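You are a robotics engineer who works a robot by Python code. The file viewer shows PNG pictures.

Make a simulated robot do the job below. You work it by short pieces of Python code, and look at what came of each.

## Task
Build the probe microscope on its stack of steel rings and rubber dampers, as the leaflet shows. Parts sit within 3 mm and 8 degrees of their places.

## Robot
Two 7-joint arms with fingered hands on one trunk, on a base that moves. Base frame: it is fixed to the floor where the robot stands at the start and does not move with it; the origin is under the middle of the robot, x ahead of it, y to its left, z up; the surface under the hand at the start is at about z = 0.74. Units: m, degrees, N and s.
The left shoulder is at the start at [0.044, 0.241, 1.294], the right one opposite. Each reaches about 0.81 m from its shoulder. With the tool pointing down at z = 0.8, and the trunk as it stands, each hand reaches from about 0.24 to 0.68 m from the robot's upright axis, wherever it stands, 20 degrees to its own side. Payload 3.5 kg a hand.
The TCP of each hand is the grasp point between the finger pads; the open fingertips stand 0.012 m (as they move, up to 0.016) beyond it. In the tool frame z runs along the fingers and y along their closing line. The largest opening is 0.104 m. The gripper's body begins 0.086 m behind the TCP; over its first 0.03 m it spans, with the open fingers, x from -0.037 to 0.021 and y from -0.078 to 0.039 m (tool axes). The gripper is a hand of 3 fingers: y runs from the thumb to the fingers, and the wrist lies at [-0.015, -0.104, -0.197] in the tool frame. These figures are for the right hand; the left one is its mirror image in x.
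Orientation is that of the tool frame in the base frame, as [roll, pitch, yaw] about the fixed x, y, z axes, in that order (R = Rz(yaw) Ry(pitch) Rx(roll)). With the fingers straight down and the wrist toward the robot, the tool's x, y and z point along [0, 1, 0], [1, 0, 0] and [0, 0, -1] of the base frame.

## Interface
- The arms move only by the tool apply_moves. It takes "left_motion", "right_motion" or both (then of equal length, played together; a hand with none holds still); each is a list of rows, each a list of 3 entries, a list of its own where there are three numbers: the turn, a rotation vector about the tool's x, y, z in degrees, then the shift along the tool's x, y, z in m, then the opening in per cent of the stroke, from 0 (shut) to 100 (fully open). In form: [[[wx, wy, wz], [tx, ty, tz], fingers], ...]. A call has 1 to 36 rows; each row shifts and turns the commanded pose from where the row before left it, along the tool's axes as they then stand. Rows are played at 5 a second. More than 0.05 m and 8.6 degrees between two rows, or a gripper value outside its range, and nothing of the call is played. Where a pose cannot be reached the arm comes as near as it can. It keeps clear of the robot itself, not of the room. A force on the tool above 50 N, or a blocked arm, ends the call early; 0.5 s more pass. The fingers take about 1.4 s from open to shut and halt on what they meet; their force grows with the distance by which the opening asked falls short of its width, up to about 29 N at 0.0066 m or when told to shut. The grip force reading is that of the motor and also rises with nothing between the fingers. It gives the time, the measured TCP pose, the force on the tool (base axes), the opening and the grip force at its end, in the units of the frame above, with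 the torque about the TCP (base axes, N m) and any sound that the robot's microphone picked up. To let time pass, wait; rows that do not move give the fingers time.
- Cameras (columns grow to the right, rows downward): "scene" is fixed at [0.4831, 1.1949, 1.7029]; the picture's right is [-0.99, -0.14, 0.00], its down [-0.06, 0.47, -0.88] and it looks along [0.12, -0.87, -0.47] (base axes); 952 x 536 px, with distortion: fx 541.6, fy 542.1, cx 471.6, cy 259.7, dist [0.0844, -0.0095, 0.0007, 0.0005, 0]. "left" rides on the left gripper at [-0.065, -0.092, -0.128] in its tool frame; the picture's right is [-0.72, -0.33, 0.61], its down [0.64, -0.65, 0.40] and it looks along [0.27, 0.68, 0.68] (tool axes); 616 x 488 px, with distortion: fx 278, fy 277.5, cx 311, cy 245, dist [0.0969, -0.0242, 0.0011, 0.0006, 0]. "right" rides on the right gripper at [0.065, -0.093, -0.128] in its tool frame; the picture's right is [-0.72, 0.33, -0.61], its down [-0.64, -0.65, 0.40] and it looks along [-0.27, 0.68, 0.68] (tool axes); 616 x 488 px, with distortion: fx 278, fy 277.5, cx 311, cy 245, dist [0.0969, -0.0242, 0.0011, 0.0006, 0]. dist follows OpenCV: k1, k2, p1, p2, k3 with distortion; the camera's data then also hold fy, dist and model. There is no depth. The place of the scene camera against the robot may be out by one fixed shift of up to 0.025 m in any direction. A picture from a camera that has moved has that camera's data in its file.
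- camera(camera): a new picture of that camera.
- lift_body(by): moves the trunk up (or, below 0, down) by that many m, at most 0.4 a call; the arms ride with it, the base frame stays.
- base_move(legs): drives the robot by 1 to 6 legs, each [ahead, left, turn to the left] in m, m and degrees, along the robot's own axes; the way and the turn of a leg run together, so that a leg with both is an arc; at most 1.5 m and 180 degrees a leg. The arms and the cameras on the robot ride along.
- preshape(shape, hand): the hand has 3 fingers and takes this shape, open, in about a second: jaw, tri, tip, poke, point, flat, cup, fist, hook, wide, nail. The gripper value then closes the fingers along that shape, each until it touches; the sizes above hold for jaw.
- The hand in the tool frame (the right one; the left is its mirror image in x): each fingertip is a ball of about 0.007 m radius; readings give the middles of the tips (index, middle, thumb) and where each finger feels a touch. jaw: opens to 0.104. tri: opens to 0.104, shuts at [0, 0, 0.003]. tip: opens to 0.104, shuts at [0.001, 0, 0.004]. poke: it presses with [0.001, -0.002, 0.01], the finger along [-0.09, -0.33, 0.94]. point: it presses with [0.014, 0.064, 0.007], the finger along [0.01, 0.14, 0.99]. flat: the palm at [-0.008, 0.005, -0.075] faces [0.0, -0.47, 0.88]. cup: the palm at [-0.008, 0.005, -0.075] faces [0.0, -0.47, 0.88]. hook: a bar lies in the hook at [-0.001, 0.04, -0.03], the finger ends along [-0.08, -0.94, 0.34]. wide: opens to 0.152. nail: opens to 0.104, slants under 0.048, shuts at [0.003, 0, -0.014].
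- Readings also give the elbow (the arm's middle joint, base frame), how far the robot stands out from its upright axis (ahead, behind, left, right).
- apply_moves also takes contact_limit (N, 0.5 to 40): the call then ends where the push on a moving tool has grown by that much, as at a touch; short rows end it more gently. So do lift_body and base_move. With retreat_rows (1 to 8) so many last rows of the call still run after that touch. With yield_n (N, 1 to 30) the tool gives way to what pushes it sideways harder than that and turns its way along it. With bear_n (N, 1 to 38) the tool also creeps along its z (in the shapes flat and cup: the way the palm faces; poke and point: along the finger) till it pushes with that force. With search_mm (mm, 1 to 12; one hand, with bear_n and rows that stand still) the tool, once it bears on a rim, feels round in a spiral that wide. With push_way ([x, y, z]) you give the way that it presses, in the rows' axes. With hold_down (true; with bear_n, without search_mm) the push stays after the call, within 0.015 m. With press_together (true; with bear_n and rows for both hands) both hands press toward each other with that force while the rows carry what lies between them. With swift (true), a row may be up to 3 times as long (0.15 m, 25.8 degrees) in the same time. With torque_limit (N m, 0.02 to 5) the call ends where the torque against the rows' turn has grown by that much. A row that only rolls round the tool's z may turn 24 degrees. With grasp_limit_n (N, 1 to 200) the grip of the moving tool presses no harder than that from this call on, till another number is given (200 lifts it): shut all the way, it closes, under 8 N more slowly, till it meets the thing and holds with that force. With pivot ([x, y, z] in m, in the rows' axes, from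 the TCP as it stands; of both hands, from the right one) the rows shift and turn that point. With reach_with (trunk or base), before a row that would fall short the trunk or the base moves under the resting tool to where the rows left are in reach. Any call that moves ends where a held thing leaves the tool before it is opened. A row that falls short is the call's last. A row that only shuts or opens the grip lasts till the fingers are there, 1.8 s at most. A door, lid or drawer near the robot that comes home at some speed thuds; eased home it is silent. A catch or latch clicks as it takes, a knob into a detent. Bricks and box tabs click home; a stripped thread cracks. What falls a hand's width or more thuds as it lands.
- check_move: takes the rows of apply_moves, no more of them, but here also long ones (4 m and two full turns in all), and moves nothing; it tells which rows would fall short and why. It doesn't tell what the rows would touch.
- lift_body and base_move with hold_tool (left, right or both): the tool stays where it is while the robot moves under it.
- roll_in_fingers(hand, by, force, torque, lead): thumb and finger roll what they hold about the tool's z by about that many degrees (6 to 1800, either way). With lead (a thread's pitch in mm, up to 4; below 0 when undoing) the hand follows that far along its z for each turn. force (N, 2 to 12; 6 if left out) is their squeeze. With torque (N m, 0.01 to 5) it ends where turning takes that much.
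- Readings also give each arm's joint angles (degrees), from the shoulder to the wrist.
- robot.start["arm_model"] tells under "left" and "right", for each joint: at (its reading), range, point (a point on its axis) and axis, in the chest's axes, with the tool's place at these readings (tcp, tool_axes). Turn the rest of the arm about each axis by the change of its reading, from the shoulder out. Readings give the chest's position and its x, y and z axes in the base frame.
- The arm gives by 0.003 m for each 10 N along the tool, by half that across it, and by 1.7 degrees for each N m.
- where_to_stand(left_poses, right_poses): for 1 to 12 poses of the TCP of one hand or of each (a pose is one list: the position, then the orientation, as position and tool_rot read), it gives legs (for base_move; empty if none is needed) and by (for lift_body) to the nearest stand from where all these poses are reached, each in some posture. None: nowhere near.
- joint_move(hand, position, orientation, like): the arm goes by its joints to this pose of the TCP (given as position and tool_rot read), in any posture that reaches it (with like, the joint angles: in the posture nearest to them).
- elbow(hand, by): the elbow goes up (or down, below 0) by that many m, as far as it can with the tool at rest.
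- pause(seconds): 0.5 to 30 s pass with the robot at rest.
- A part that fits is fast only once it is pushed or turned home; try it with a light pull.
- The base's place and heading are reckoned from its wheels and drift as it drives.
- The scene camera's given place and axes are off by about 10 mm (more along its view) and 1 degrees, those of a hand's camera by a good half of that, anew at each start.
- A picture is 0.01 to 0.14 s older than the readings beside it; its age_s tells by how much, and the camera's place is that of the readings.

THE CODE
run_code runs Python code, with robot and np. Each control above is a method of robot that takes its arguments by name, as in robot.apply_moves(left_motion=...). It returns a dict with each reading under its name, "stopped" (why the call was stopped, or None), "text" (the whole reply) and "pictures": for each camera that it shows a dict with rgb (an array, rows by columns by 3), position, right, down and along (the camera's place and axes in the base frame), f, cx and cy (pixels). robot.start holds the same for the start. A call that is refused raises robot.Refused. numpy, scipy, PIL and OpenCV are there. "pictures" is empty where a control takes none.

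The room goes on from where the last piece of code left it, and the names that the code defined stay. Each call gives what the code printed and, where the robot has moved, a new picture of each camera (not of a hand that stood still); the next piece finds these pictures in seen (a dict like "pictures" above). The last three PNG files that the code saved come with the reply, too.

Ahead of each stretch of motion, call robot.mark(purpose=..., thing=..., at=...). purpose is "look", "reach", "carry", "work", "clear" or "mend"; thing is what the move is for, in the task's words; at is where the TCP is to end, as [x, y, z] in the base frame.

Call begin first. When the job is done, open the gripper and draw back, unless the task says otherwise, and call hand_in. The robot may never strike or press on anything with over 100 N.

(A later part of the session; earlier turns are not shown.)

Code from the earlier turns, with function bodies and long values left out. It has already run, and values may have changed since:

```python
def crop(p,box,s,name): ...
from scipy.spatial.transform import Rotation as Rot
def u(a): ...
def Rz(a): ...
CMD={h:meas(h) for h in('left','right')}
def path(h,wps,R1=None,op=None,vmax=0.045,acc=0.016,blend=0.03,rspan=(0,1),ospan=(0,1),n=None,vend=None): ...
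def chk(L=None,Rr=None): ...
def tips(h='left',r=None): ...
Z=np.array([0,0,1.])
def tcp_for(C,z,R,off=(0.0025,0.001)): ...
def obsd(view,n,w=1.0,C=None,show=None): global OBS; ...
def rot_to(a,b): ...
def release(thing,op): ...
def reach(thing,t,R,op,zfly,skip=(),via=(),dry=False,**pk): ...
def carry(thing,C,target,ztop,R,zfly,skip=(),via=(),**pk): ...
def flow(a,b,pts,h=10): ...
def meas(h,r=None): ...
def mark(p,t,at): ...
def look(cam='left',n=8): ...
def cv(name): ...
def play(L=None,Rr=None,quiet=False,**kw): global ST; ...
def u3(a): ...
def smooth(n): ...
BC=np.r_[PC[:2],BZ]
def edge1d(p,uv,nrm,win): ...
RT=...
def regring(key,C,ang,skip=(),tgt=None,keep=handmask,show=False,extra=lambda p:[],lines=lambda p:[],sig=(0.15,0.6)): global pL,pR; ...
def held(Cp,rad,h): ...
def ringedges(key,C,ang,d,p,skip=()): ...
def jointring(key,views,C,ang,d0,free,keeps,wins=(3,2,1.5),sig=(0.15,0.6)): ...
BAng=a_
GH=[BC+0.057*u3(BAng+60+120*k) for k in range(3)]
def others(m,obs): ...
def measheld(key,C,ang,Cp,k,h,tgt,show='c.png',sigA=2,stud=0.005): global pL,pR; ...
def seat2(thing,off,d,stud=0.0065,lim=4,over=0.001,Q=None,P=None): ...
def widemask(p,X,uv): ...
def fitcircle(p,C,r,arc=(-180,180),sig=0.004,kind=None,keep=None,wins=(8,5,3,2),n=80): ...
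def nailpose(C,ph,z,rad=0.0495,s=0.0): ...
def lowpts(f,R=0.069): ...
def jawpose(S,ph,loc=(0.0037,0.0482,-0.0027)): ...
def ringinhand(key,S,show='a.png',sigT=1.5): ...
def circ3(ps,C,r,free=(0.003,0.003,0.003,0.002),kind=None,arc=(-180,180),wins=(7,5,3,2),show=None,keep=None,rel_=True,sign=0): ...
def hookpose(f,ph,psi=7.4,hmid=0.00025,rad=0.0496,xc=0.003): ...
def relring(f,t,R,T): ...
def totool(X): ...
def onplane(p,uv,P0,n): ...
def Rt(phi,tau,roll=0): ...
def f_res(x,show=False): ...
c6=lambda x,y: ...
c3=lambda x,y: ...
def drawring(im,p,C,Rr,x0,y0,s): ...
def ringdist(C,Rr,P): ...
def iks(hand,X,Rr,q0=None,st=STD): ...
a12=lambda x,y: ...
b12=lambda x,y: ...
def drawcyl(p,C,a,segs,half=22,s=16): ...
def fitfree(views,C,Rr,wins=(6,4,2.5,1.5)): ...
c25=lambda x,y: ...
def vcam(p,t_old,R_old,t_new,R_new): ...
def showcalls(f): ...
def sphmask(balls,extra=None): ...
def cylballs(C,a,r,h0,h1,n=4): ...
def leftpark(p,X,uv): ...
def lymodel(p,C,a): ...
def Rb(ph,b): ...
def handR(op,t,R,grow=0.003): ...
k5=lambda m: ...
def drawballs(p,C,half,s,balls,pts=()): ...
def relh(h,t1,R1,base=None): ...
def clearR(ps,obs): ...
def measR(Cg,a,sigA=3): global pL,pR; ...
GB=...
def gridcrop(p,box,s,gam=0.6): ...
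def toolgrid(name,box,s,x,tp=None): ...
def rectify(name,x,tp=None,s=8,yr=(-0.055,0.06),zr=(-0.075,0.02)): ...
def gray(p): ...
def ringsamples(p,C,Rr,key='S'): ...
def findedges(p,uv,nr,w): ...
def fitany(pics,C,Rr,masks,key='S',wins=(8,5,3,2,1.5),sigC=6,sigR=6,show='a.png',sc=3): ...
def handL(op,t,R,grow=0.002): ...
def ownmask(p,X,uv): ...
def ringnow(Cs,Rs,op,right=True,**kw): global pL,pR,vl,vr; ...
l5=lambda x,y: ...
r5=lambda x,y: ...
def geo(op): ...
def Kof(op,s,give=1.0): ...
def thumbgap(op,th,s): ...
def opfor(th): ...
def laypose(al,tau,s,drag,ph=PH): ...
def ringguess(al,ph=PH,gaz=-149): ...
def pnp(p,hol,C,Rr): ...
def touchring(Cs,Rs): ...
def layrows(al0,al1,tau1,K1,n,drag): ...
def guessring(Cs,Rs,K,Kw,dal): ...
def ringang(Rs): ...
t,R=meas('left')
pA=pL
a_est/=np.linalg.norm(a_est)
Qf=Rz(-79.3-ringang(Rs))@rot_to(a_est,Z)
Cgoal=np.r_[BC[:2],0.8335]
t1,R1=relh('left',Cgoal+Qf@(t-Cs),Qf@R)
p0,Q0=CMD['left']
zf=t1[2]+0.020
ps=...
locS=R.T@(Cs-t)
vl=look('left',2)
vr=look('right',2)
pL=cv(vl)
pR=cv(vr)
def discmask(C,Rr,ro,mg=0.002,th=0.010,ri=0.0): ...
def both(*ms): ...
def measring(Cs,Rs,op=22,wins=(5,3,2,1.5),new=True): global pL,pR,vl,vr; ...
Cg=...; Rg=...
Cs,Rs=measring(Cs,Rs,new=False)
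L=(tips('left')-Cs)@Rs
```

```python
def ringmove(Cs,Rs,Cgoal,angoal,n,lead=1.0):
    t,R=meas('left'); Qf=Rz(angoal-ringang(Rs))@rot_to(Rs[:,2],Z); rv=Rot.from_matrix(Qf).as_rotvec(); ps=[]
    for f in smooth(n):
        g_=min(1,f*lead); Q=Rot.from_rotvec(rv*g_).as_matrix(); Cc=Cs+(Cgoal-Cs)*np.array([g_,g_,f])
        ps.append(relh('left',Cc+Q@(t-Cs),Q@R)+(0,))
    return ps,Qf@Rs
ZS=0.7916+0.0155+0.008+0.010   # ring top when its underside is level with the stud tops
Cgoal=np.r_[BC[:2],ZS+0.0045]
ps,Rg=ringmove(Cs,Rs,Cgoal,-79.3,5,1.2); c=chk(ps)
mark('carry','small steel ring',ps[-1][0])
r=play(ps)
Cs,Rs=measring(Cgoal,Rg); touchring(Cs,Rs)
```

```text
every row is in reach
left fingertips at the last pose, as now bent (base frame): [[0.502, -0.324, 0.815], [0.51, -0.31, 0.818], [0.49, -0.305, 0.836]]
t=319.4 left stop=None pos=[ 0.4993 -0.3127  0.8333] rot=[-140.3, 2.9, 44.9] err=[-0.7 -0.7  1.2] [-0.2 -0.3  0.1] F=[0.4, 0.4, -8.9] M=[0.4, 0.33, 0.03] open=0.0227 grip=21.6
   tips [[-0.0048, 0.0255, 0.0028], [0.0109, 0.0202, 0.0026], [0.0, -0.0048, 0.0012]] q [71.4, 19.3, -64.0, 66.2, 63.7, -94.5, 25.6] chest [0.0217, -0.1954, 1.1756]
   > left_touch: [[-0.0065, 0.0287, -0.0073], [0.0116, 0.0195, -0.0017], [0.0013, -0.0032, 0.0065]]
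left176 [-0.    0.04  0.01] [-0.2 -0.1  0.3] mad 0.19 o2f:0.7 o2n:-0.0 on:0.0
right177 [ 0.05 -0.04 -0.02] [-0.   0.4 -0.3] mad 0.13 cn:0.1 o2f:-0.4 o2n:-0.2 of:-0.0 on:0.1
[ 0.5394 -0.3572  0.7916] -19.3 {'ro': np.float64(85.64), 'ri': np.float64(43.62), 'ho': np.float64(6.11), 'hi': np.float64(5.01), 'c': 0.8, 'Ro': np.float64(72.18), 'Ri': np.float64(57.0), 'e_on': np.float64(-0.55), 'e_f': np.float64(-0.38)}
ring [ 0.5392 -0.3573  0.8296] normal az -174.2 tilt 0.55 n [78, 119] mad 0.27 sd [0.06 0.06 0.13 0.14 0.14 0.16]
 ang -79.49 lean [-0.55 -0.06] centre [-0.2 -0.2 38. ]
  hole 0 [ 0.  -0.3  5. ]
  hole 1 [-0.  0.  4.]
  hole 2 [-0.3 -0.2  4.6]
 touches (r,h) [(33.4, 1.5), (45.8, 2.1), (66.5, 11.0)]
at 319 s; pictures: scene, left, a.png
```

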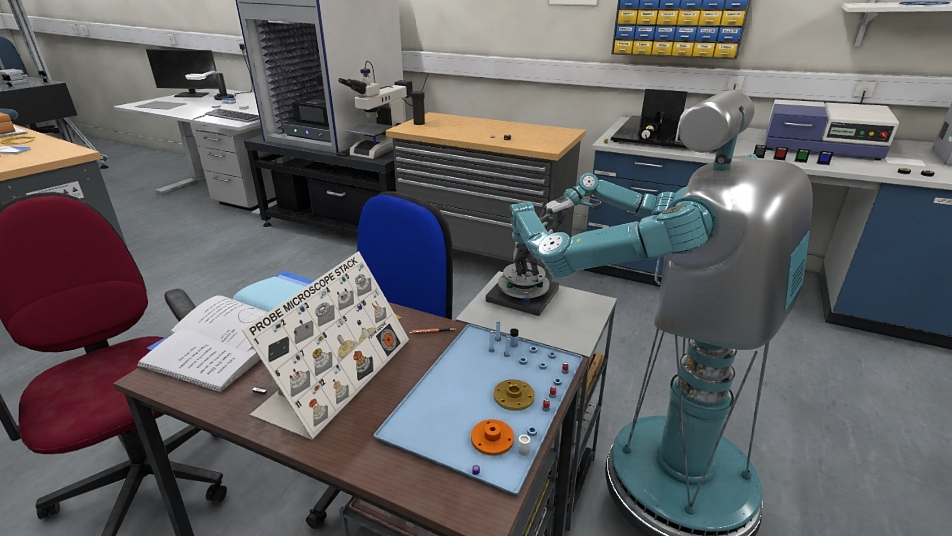

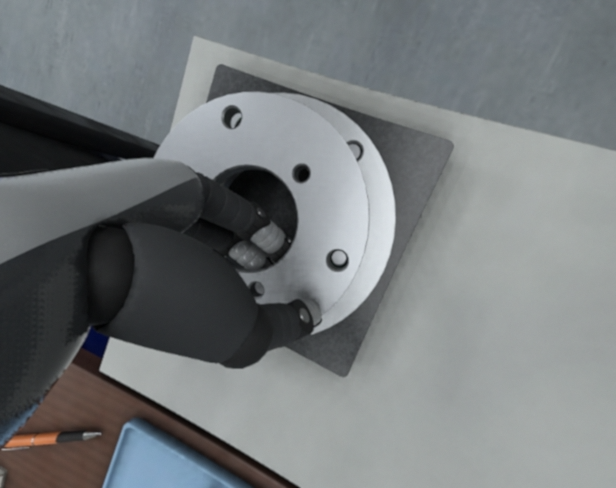

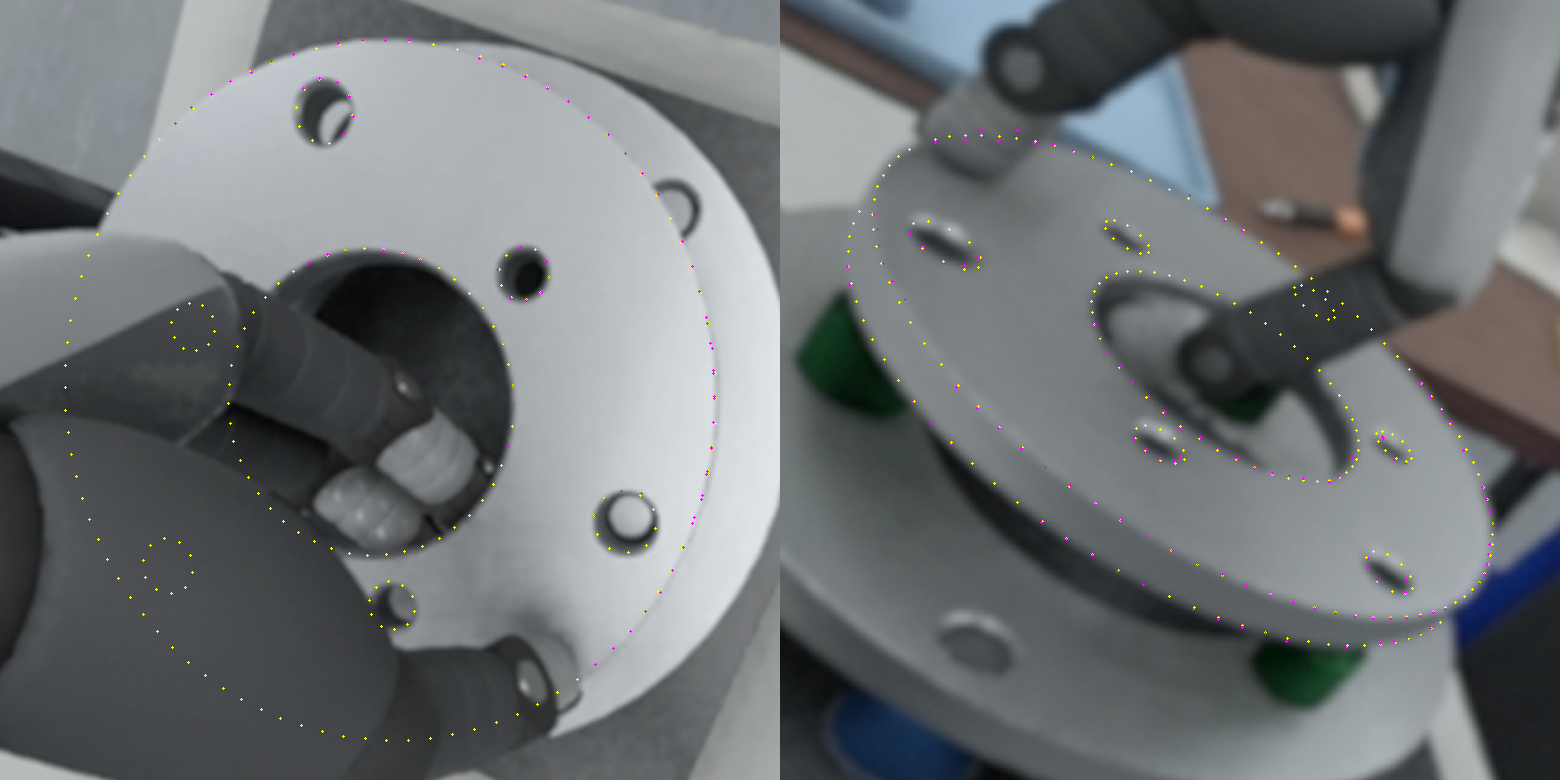

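```python
p0,Q0=CMD['left']; z0=meas('left')[0][2]
ps=[(p0+np.array([0.0001,0.00015,-d]),Q0,0) for d in (0.002,0.0045,0.007,0.0095,0.012,0.0138)]
mark('carry','small steel ring',ps[-1][0])
r=play(ps,contact_limit=6)
dz=meas('left')[0][2]-z0; print(dz)
Cs,Rs=measring(Cs+Z*max(dz,-0.0125),Rs); touchring(Cs,Rs)
```

```text
t=321.1 left stop=None pos=[ 0.5005 -0.3123  0.8207] rot=[-140.4, 2.9, 45.0] err=[ 0.6 -0.4  2.1] [-0.3 -0.3  0.2] F=[-0.1, -0.4, -5.4] M=[0.32, 0.21, 0.0] open=0.0223 grip=22.4
   tips [[-0.0044, 0.0248, 0.0028], [0.0109, 0.0199, 0.0021], [0.0011, -0.0058, 0.001]] q [70.4, 18.9, -64.3, 65.1, 62.9, -92.9, 25.0] chest [0.0214, -0.1953, 1.1757]
   > left_touch: [[-0.0067, 0.0284, -0.0075], [0.0111, 0.0187, -0.0008], [0.0009, -0.0038, 0.0056]]
-0.012600000000000056
left178 [-0.01  0.18  0.06] [-0.9 -0.   0.2] mad 0.15 o2f:0.7 o2n:0.0 of:-0.0 on:0.0
right179 [ 0.07 -0.04 -0.04] [-0.1  0.1 -0.2] mad 0.19 o2f:-0.4 o2n:-0.1 of:-0.1 on:0.0
[ 0.5394 -0.3572  0.7916] -19.3 {'ro': np.float64(85.64), 'ri': np.float64(43.62), 'ho': np.float64(6.11), 'hi': np.float64(5.01), 'c': 0.8, 'Ro': np.float64(72.18), 'Ri': np.float64(57.0), 'e_on': np.float64(-0.55), 'e_f': np.float64(-0.38)}
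ring [ 0.5388 -0.3572  0.8191] normal az 118.2 tilt 1.64 n [79, 125] mad 0.24 sd [0.05 0.06 0.12 0.13 0.15 0.14]
 ang -80.09 lean [-0.78  1.45] centre [-0.6 -0.1 27.5]
  hole 0 [ 0.  -0.9 -6.4]
  hole 1 [-0.2  0.4 -7.3]
  hole 2 [-1.3 -0.4 -4.5]
 touches (r,h) [(32.7, 0.5), (46.6, 1.1), (65.5, 11.6)]
at 321 s; pictures: scene, left, a.png
```

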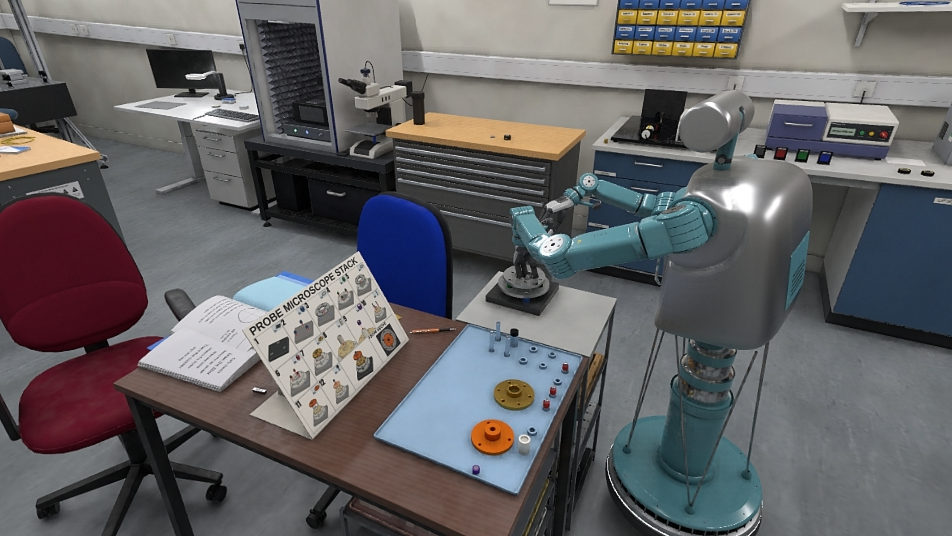

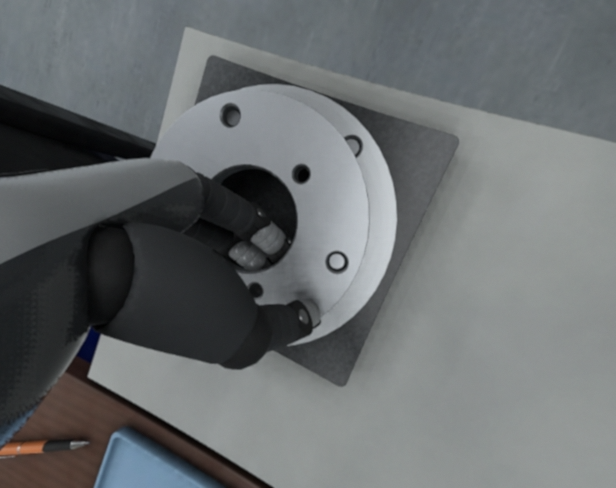

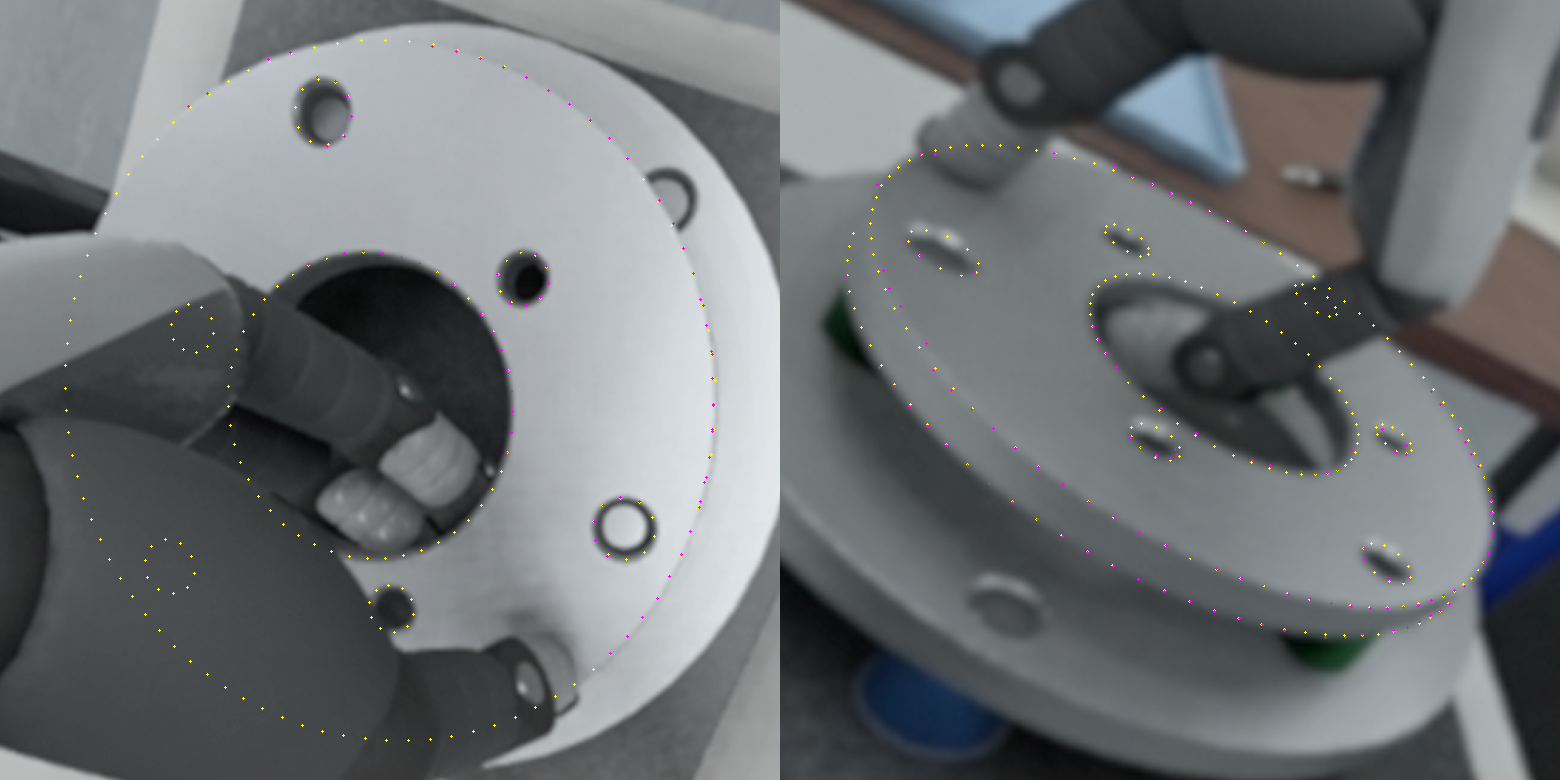

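```python
p0,Q0=CMD['left']
p1=p0-Z*0.0015+u3(-45)*0.001
mark('clear','small steel ring',p1)
r=play([(p0-Z*0.001,Q0,0),(p1,Q0,30),(p1,Q0,34),(p1,Q0,34)])
Cs,Rs=measring(np.r_[BC[:2],0.8171],Rz(-79.5),op=35); touchring(Cs,Rs)
L=(tips('left')-Cs)@Rs; print(np.hypot(L[:,0],L[:,1])*1000,(L[:,2]+0.01)*1000)
```

```text
t=322.8 left stop=None pos=[ 0.501  -0.3137  0.8197] rot=[-140.2, 3.1, 44.8] err=[ 0.2 -1.   2.1] [-0.2  0.  -0.1] F=[0.9, -1.7, -1.2] M=[0.0, -0.01, -0.01] open=0.0381 grip=0.1
   tips [[-0.0061, 0.0273, 0.0043], [0.0105, 0.0263, 0.0047], [0.0, -0.0263, 0.0032]] q [70.4, 18.4, -64.1, 63.6, 63.2, -92.6, 24.1] chest [0.0211, -0.1953, 1.1756]
   > left_mean force: [0.08, -0.04, 0.18]
   > left_touch: [-, [0.0161, 0.028, 0.0096], -]
left180 [-0.2   0.06  0.09] [-0.3 -0.8 -0.8] mad 0.15 o2f:0.7 o2n:0.0 of:-0.1 on:-0.1
right181 [ 0.07 -0.04 -0.02] [-0.1  0.2 -0.3] mad 0.19 o2f:-0.5 o2n:-0.2 of:-0.1 on:0.0
[ 0.5394 -0.3572  0.7916] -19.3 {'ro': np.float64(85.64), 'ri': np.float64(43.62), 'ho': np.float64(6.11), 'hi': np.float64(5.01), 'c': 0.8, 'Ro': np.float64(72.18), 'Ri': np.float64(57.0), 'e_on': np.float64(-0.55), 'e_f': np.float64(-0.38)}
ring [ 0.5392 -0.3571  0.8179] normal az -166.5 tilt 0.58 n [85, 139] mad 0.22 sd [0.05 0.06 0.1  0.11 0.13 0.13]
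 ang -79.52 lean [-0.57 -0.14] centre [-0.2  0.  26.3]
  hole 0 [ 0.  -0.1 -6.7]
  hole 1 [-0.1  0.3 -7.7]
  hole 2 [-0.3  0.  -7.2]
 touches (r,h) [None, (45.9, -14.3), None]
[39.8756 42.3786 79.9938] [-8.3687 -9.0745 26.5434]
at 323 s; pictures: scene, left, a.png
```

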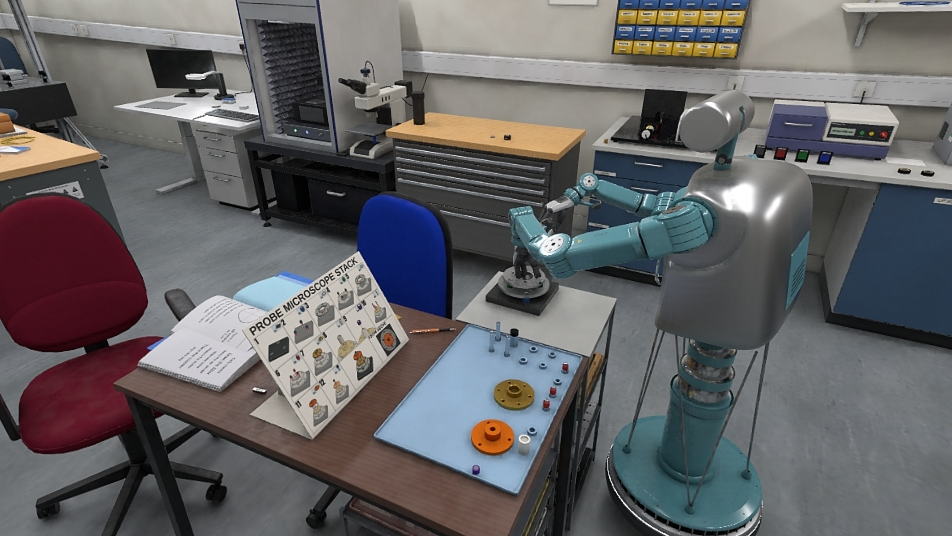

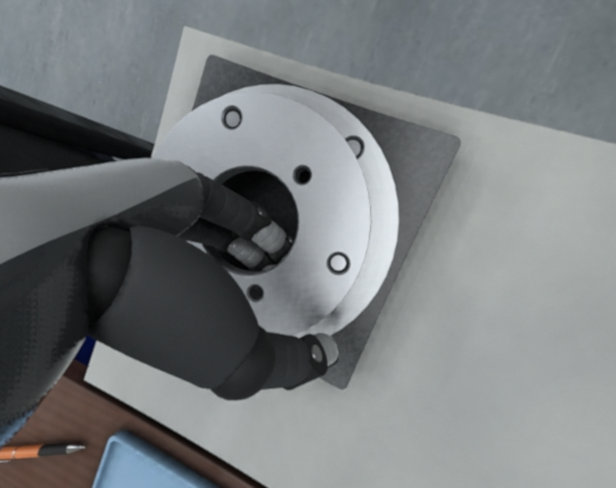

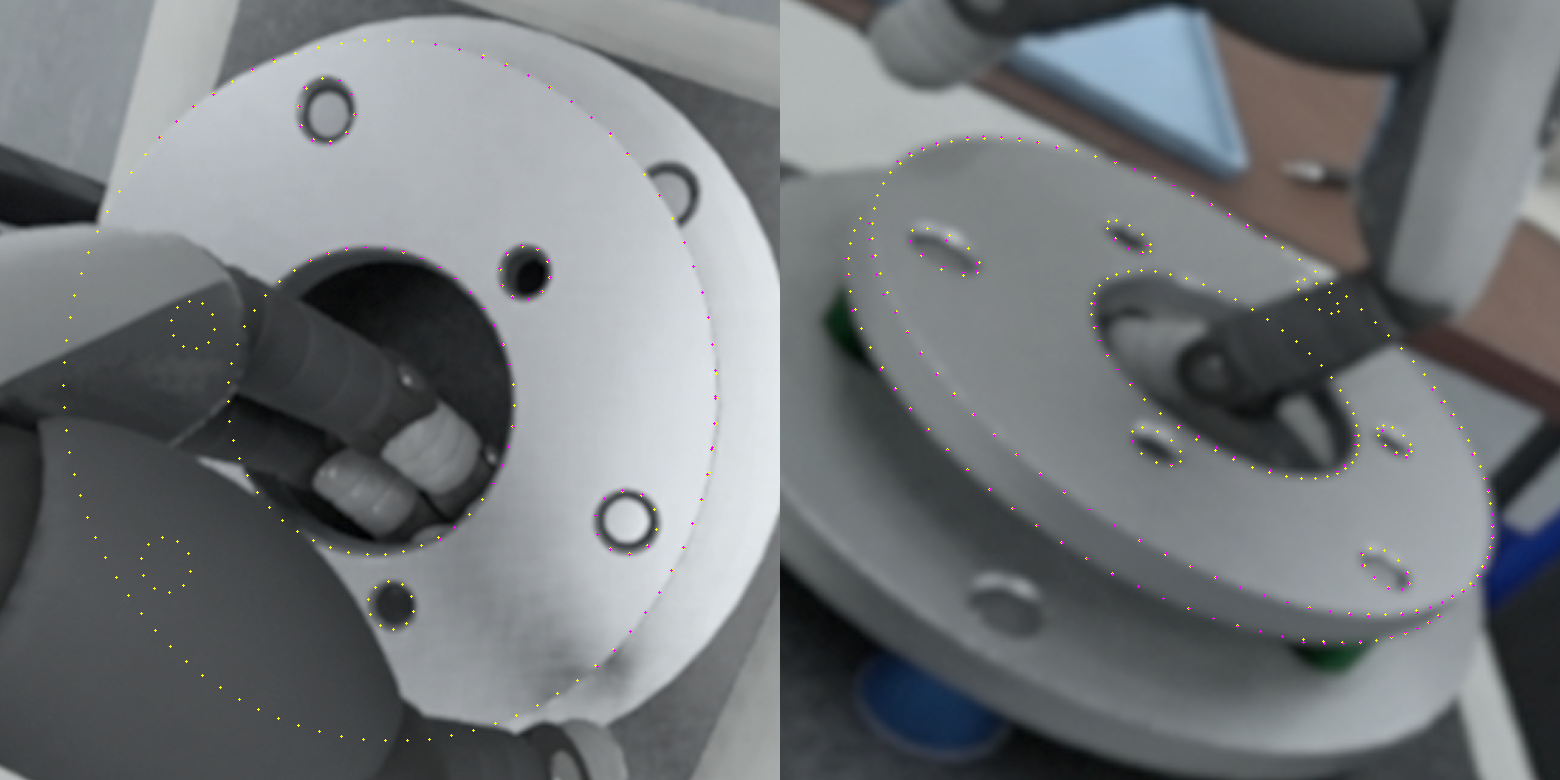

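```python
SC=np.array([0.5393,-0.3572,0.8177]); SAng=-79.4
t,R=meas('left')
def clr(tt,RR,op=36):
    B=np.array(handL(op,tt,RR,0.0)); B[:5,3]=0.007; B[20:25,3]=0.007
    N=np.array([tt+RR@np.array([x,0.0255,0.0115]) for x in (-0.011,-0.001,0.006,0.016)])
    B=np.r_[B,np.c_[N,np.full(4,0.001)]]
    L=B[:,:3]-SC; r_=np.hypot(L[:,0],L[:,1])
    d1=np.hypot(np.maximum(np.maximum(r_-0.069,0.030-r_),0),np.maximum(np.maximum(L[:,2],-0.01-L[:,2]),0))-B[:,3]
    zb=B[:,2]-0.7916
    d2=np.hypot(np.maximum(np.maximum(r_-0.0856,0.0436-r_),0),np.maximum(np.maximum(zb,-0.01-zb),0))-B[:,3]
    return d1.min()*1000,d2.min()*1000
print(clr(t,R))
tipc=t+R@np.array([0.0022,0.0268,0.0045]); ph=np.degrees(np.arctan2(R[1,0],R[0,0]))-90
dirc=(SC-tipc)[:2]; dirc=np.r_[dirc/np.linalg.norm(dirc),0]; print(ph,dirc,np.linalg.norm((SC-tipc)[:2]))
def expose(s,h,dt):
    Q=Rot.from_rotvec(-R[:,0]*np.radians(dt)).as_matrix(); c=tipc+dirc*s/1000+Z*h/1000
    return c+Q@(t-tipc),Q@R
for s,h,dt in [(0,0,0),(3,0.3,0),(6,0,2),(10,-0.5,5),(14,-1,10),(18,-1,15),(22,0,20),(25,3,25),(27,8,28),(28,16,31),(28,28,34)]:
    print((s,h,dt),np.round(clr(*expose(s,h,dt)),1))
```

```text
(np.float64(-6.749501411195329), np.float64(1.1134956666505333))
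-45.821175798597544 [ 0.6247 -0.7809  0.    ] 0.0403440187110304
(0, 0, 0) [-6.7  1.1]
(3, 0.3, 0) [-5.9  1.4]
(6, 0, 2) [-3.7  1. ]
(10, -0.5, 5) [-0.8  3.8]
(14, -1, 10) [0.  7.9]
(18, -1, 15) [-3.9 12. ]
(22, 0, 20) [-6.9 16. ]
(25, 3, 25) [-8. 18.]
(27, 8, 28) [-5.7 20.4]
(28, 16, 31) [-0.3 25.8]
(28, 28, 34) [ 8.7 35.2]
at 323 s; pictures: none, as the robot has not moved
```

```python
def fingerballs(op):
    k=lambda v:np.interp(op,[14.5,29.6,37,50,104],v)
    tip=np.array([k([14,22,26.8,32.5,59]),4.3]); dip=np.array([k([25,31.5,35,40,62]),k([-7.5,-10,-9.5,-9.5,-12])]); pip=np.array([k([34.5,43,45.5,49,63]),k([-32,-30.5,-31,-31,-35])]); mcp=np.array([32,-78])
    tt=np.array([k([-15.3,-21,-26.3,-32.5,-60]),2.8]); ip=np.array([k([-23.5,-28,-33,-38,-58]),-17]); tm=np.array([k([-34,-36,-38,-42,-48]),-47.5])
    B=[];nm=[]
    for x in (-6,10.7):
        for a,b,r0,r1,n_ in ((tip,dip,7,6.5,'dist'),(dip+(pip-dip)*0.3-[2,1],pip+(dip-pip)*0.2-[2,1],8,8.5,'mid'),(pip,mcp,8,11,'prox')):
            for s in np.linspace(0,1,6): B.append(np.r_[x,a+(b-a)*s,r0+(r1-r0)*s]); nm.append(n_+'%.1f'%s)
        for dx in (-5,5): B.append(np.r_[x+dx,tip+[-0.5,7.2],0.8]); nm.append('nail')
    for a,b,r0,r1 in ((tt,ip,8,9),(ip,tm,9,11.5)):
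        for s in np.linspace(0,1,5): B.append(np.r_[0,a+(b-a)*s,r0+(r1-r0)*s]); nm.append('thumb')
    for dx in (-5,5): B.append(np.r_[dx,tt+[-2.5,8.5],0.8]); nm.append('tnail')
    return np.array(B)/1000,nm
def clr(tt,RR,op):
    B,nm=fingerballs(op); X=tt+B[:,:3]@RR.T
    L=X-SC; r_=np.hypot(L[:,0],L[:,1])
    d1=np.hypot(np.maximum(np.maximum(r_-0.0688,0.0303-r_),0),np.maximum(np.maximum(L[:,2],-0.0098-L[:,2]),0))-B[:,3]
    zb=X[:,2]-0.7918
    d2=np.hypot(np.maximum(np.maximum(r_-0.0856,0.0438-r_),0),np.maximum(np.maximum(zb,-0.01-zb),0))-B[:,3]
    return round(d1.min()*1000,1),nm[d1.argmin()],round(d2.min()*1000,1),nm[d2.argmin()]
print(clr(t,R,37))
def expose(s,h,dt,op):
    Q=Rot.from_rotvec(-R[:,0]*np.radians(dt)).as_matrix(); c=tipc+dirc*s/1000+Z*h/1000
    RR=Q@R; return c-RR@np.array([0.0022,np.interp(op,[29.6,37,50,104],[22,26.8,32.5,59])/1000,0.0045]),RR
for s,h,dt,op in [(2,0.3,0,37),(5,0.3,1,37),(9,-0.5,3,37),(14,-1,6,41),(19,0,9,41),(23,3,11,45),(26,8,13,45),(28,16,15,45),(29,28,18,45),(29,45,22,45)]:
    print((s,h,dt,op),clr(*expose(s,h,dt,op),op))
```

```text
(np.float64(-2.1), 'dist0.8', np.float64(0.2), 'dist0.0')
(2, 0.3, 0, 37) (np.float64(-1.8), 'dist0.6', np.float64(0.9), 'nail')
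(5, 0.3, 1, 37) (np.float64(-1.0), 'dist0.4', np.float64(0.9), 'nail')
(9, -0.5, 3, 37) (np.float64(0.9), 'dist0.2', np.float64(3.8), 'nail')
(14, -1, 6, 41) (np.float64(3.0), 'dist0.0', np.float64(8.7), 'nail')
(19, 0, 9, 41) (np.float64(3.9), 'thumb', np.float64(13.5), 'nail')
(23, 3, 11, 45) (np.float64(5.1), 'dist0.0', np.float64(17.6), 'nail')
(26, 8, 13, 45) (np.float64(6.1), 'dist0.0', np.float64(21.6), 'nail')
(28, 16, 15, 45) (np.float64(7.7), 'dist0.0', np.float64(27.0), 'nail')
(29, 28, 18, 45) (np.float64(9.5), 'nail', np.float64(35.9), 'nail')
(29, 45, 22, 45) (np.float64(20.9), 'nail', np.float64(50.1), 'nail')
at 323 s; pictures: none, as the robot has not moved
```

```python
W=[(2.5,0.3,0,35.4),(6,0.3,1,35.4),(10,-0.4,3,35.4),(14.5,-1,6,41),(19,0,9,41),(23,3,11,45),(26,8,13,45),(28,16,15,45),(29,28,18,45),(29,42,22,45),(29,50,24,45)]
ps=[relh('left',*expose(*w))+(w[3]/1.04,) for w in W]
c=chk(ps); mark('clear','small steel ring',ps[-1][0])
r=play(ps[:8],contact_limit=5)
if not r['stopped']: r=play(ps[8:])
Cs,Rs=measring(SC,Rz(SAng),op=45)
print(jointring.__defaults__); showcalls(ringedges)
```

```text
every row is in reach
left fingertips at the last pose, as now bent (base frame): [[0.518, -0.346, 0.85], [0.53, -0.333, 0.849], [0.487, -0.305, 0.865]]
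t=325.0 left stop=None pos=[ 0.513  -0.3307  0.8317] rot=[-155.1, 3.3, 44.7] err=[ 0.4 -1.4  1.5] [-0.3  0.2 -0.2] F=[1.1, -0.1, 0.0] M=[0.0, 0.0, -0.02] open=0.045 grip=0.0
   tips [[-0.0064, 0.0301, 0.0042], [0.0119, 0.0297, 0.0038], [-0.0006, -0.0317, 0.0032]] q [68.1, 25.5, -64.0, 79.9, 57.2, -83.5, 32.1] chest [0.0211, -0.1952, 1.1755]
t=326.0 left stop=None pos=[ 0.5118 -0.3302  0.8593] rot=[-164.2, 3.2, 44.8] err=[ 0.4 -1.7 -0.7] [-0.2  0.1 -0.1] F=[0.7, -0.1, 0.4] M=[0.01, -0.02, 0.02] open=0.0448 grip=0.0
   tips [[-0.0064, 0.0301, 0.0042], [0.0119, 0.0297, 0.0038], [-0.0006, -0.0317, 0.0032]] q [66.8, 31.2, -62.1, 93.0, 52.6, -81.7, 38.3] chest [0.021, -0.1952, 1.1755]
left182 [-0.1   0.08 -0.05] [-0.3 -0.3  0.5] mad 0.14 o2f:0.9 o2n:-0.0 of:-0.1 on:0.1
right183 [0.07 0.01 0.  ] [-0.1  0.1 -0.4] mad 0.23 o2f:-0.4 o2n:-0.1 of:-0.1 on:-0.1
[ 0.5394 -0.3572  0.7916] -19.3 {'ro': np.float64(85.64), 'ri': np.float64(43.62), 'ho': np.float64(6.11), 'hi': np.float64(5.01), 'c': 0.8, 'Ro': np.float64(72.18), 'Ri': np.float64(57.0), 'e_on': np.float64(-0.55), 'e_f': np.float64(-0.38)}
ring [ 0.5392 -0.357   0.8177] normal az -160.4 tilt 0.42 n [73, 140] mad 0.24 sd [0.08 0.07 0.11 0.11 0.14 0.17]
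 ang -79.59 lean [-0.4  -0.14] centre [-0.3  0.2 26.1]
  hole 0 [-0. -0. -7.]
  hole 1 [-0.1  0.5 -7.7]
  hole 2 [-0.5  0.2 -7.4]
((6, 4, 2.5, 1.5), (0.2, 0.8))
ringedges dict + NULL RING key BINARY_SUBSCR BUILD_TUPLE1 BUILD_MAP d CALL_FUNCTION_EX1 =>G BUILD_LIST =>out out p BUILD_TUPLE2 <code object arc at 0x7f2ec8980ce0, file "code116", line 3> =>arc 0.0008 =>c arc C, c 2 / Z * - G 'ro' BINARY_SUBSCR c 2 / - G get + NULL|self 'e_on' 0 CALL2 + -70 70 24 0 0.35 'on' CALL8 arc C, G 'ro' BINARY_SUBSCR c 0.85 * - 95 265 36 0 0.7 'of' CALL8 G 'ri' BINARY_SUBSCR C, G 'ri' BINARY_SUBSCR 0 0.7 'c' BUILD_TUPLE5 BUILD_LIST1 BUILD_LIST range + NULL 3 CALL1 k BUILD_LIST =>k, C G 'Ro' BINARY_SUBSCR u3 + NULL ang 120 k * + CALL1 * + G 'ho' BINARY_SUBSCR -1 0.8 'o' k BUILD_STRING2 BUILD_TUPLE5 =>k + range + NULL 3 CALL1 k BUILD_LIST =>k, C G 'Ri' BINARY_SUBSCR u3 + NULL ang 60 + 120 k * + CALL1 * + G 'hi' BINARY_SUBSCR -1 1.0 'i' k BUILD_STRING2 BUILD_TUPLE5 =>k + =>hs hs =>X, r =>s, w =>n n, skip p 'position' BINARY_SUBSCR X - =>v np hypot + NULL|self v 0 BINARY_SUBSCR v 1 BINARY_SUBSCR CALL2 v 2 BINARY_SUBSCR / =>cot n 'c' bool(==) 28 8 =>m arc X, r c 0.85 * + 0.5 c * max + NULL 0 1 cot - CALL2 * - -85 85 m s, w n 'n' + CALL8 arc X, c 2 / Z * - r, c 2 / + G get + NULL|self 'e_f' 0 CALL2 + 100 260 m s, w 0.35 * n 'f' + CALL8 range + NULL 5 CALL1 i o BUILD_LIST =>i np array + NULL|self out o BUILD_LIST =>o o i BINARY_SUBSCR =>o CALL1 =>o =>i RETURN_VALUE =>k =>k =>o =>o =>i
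at 326 s; pictures: scene, left, a.png
```

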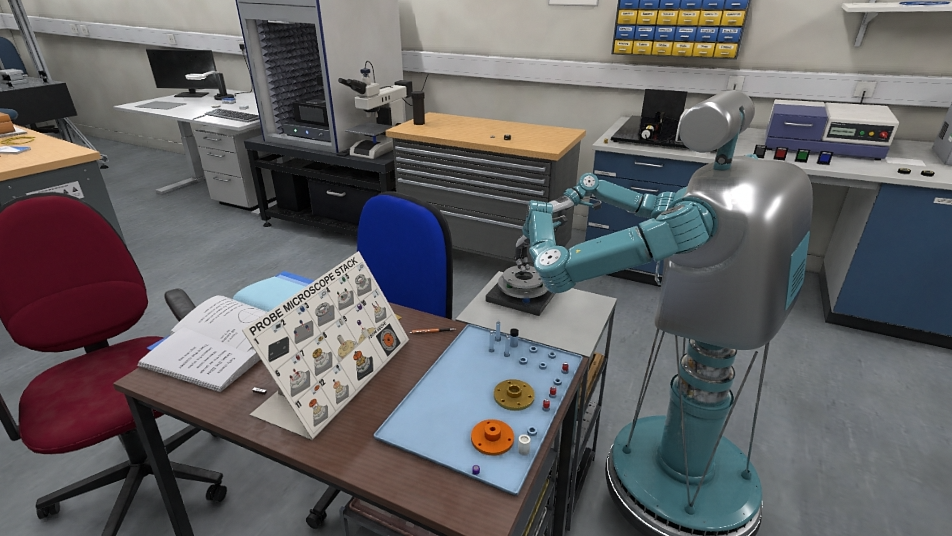

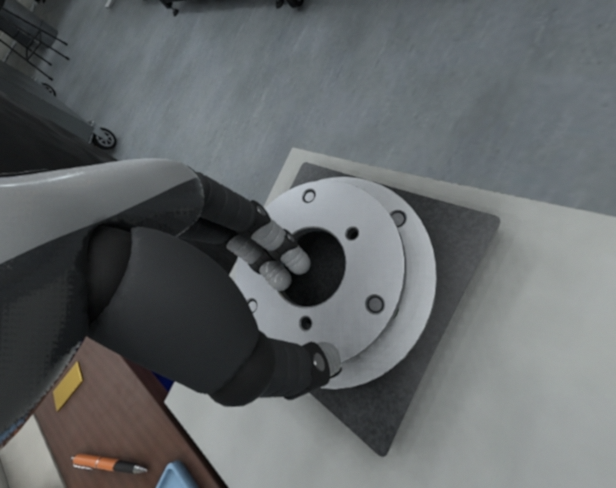

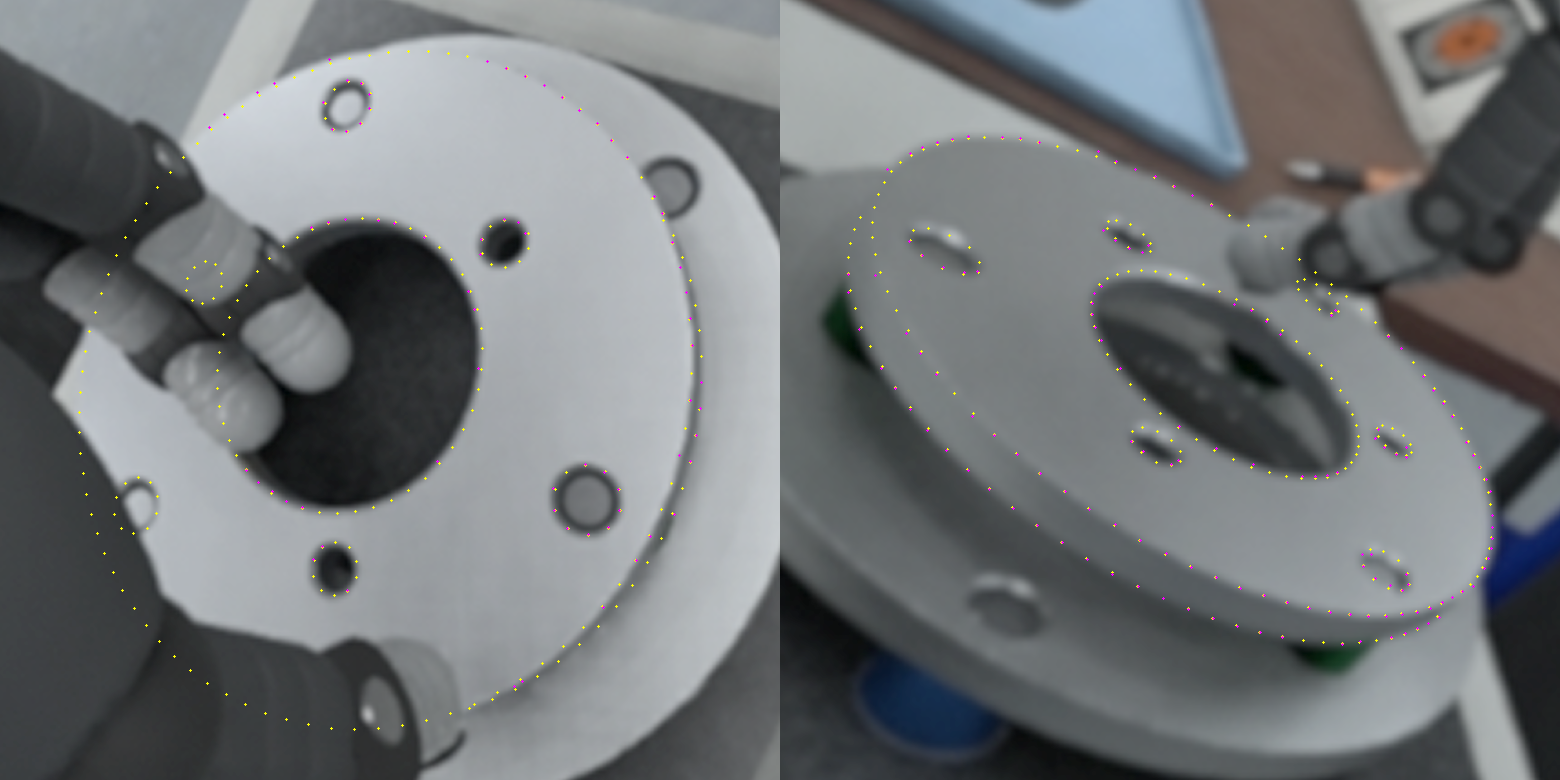

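```python
showcalls(jointring)
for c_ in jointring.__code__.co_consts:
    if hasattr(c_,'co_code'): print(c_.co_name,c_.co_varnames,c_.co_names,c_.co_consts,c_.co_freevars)
showcalls(reach); showcalls(carry); showcalls(release); showcalls(obsd); showcalls(tcp_for)
```

```text
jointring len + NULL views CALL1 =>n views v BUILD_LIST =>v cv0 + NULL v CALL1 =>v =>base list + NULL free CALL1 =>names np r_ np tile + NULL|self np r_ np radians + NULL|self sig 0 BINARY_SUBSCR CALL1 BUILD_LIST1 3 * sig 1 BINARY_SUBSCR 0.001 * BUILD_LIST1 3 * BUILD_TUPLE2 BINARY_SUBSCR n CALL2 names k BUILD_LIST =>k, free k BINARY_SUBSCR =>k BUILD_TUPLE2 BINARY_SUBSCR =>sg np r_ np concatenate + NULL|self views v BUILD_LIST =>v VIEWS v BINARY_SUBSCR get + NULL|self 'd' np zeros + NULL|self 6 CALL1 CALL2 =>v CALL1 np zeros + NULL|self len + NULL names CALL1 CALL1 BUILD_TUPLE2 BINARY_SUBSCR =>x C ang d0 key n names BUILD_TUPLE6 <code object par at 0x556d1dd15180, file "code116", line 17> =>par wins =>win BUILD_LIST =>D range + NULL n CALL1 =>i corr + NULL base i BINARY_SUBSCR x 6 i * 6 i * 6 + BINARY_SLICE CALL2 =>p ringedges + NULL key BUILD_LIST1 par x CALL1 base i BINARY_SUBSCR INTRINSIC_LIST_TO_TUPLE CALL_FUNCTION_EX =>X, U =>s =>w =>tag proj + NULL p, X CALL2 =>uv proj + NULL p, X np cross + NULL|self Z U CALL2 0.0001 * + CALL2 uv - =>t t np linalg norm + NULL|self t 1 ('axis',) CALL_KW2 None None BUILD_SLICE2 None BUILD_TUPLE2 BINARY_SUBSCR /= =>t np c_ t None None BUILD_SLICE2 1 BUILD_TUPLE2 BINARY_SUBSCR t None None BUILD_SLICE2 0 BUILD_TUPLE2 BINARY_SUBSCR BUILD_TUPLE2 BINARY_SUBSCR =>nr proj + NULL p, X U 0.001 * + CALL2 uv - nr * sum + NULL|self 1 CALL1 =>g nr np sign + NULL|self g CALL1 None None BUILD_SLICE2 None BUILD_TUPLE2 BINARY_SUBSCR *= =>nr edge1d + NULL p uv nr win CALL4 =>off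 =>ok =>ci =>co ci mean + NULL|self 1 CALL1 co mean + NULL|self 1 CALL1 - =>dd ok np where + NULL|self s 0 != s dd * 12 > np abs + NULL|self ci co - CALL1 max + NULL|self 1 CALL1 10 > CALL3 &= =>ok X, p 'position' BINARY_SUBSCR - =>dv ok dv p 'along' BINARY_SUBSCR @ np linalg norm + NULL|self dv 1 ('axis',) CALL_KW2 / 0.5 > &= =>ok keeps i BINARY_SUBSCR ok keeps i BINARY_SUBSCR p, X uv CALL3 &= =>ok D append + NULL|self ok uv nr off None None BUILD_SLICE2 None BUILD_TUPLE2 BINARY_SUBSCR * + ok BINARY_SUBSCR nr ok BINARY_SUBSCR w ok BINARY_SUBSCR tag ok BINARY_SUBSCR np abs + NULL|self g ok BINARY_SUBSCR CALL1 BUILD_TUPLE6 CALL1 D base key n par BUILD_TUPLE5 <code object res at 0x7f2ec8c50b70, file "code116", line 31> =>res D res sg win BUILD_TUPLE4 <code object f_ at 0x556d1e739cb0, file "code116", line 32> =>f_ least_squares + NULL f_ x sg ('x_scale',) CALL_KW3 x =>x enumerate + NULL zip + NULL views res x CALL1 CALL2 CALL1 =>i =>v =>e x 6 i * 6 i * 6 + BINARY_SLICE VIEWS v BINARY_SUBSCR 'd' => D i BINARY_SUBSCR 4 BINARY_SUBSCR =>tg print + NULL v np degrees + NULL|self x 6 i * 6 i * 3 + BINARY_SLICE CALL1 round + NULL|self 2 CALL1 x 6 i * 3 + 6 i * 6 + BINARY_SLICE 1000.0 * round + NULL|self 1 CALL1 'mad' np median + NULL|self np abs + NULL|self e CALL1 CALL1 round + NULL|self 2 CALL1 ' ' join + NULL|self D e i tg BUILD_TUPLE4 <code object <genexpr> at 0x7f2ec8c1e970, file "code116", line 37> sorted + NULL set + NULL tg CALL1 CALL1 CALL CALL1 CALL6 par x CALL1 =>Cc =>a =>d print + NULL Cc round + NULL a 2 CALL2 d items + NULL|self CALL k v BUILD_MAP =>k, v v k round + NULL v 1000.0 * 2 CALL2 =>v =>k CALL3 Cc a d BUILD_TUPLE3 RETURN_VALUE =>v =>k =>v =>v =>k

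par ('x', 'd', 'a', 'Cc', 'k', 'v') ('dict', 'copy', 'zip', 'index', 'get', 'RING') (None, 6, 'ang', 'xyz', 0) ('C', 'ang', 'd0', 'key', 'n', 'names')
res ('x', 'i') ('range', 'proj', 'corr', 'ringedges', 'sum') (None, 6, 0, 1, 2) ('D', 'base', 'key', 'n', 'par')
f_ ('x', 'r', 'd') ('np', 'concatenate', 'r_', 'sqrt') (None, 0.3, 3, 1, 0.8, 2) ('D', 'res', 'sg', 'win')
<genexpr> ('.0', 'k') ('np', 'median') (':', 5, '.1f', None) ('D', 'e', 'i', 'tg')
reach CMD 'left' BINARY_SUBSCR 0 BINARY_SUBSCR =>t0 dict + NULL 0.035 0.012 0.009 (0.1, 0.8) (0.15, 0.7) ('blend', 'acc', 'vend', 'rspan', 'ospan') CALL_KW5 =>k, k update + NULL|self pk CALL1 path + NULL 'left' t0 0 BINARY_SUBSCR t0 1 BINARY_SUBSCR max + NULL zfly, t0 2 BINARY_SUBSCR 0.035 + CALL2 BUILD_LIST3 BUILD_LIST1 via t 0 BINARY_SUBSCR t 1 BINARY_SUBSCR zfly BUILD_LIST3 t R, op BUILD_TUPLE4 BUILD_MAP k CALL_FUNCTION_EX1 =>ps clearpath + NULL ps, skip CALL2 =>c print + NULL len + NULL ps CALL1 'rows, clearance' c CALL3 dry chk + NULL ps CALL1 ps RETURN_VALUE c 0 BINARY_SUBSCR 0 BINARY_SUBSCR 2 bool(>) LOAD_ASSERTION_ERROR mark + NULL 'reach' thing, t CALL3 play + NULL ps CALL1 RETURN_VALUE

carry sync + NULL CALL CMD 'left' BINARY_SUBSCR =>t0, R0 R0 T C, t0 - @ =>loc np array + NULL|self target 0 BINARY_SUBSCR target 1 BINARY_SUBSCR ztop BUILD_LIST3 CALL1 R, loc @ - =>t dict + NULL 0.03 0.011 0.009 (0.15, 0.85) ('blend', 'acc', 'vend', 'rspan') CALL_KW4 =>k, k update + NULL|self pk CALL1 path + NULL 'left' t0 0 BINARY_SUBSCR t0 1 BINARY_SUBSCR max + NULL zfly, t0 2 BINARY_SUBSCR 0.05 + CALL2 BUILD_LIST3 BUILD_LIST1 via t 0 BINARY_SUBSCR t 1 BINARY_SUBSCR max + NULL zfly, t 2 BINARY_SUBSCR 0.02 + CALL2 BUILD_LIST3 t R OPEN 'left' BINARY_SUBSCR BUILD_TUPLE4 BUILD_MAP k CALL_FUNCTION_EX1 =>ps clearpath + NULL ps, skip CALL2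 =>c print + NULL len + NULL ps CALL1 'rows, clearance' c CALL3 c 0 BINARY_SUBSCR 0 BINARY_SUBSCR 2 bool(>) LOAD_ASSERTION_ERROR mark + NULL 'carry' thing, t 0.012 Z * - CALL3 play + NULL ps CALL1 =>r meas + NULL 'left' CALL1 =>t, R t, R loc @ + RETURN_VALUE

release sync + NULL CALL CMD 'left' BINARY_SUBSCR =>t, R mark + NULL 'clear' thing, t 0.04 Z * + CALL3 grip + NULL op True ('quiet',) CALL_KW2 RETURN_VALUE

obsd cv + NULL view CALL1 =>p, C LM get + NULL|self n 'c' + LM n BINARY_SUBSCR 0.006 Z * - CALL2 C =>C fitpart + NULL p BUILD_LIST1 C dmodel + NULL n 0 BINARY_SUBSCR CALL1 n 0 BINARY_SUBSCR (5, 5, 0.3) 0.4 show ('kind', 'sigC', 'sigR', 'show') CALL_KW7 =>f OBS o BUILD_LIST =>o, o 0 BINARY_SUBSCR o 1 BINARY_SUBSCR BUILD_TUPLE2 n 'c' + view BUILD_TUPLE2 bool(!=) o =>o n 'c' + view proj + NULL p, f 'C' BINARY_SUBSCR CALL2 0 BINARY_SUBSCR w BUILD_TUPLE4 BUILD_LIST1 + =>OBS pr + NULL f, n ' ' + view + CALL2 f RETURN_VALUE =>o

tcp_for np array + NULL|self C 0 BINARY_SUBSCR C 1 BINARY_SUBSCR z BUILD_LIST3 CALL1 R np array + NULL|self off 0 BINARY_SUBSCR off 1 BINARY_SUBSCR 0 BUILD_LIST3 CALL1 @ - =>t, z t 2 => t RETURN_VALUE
at 326 s; pictures: none, as the robot has not moved
```

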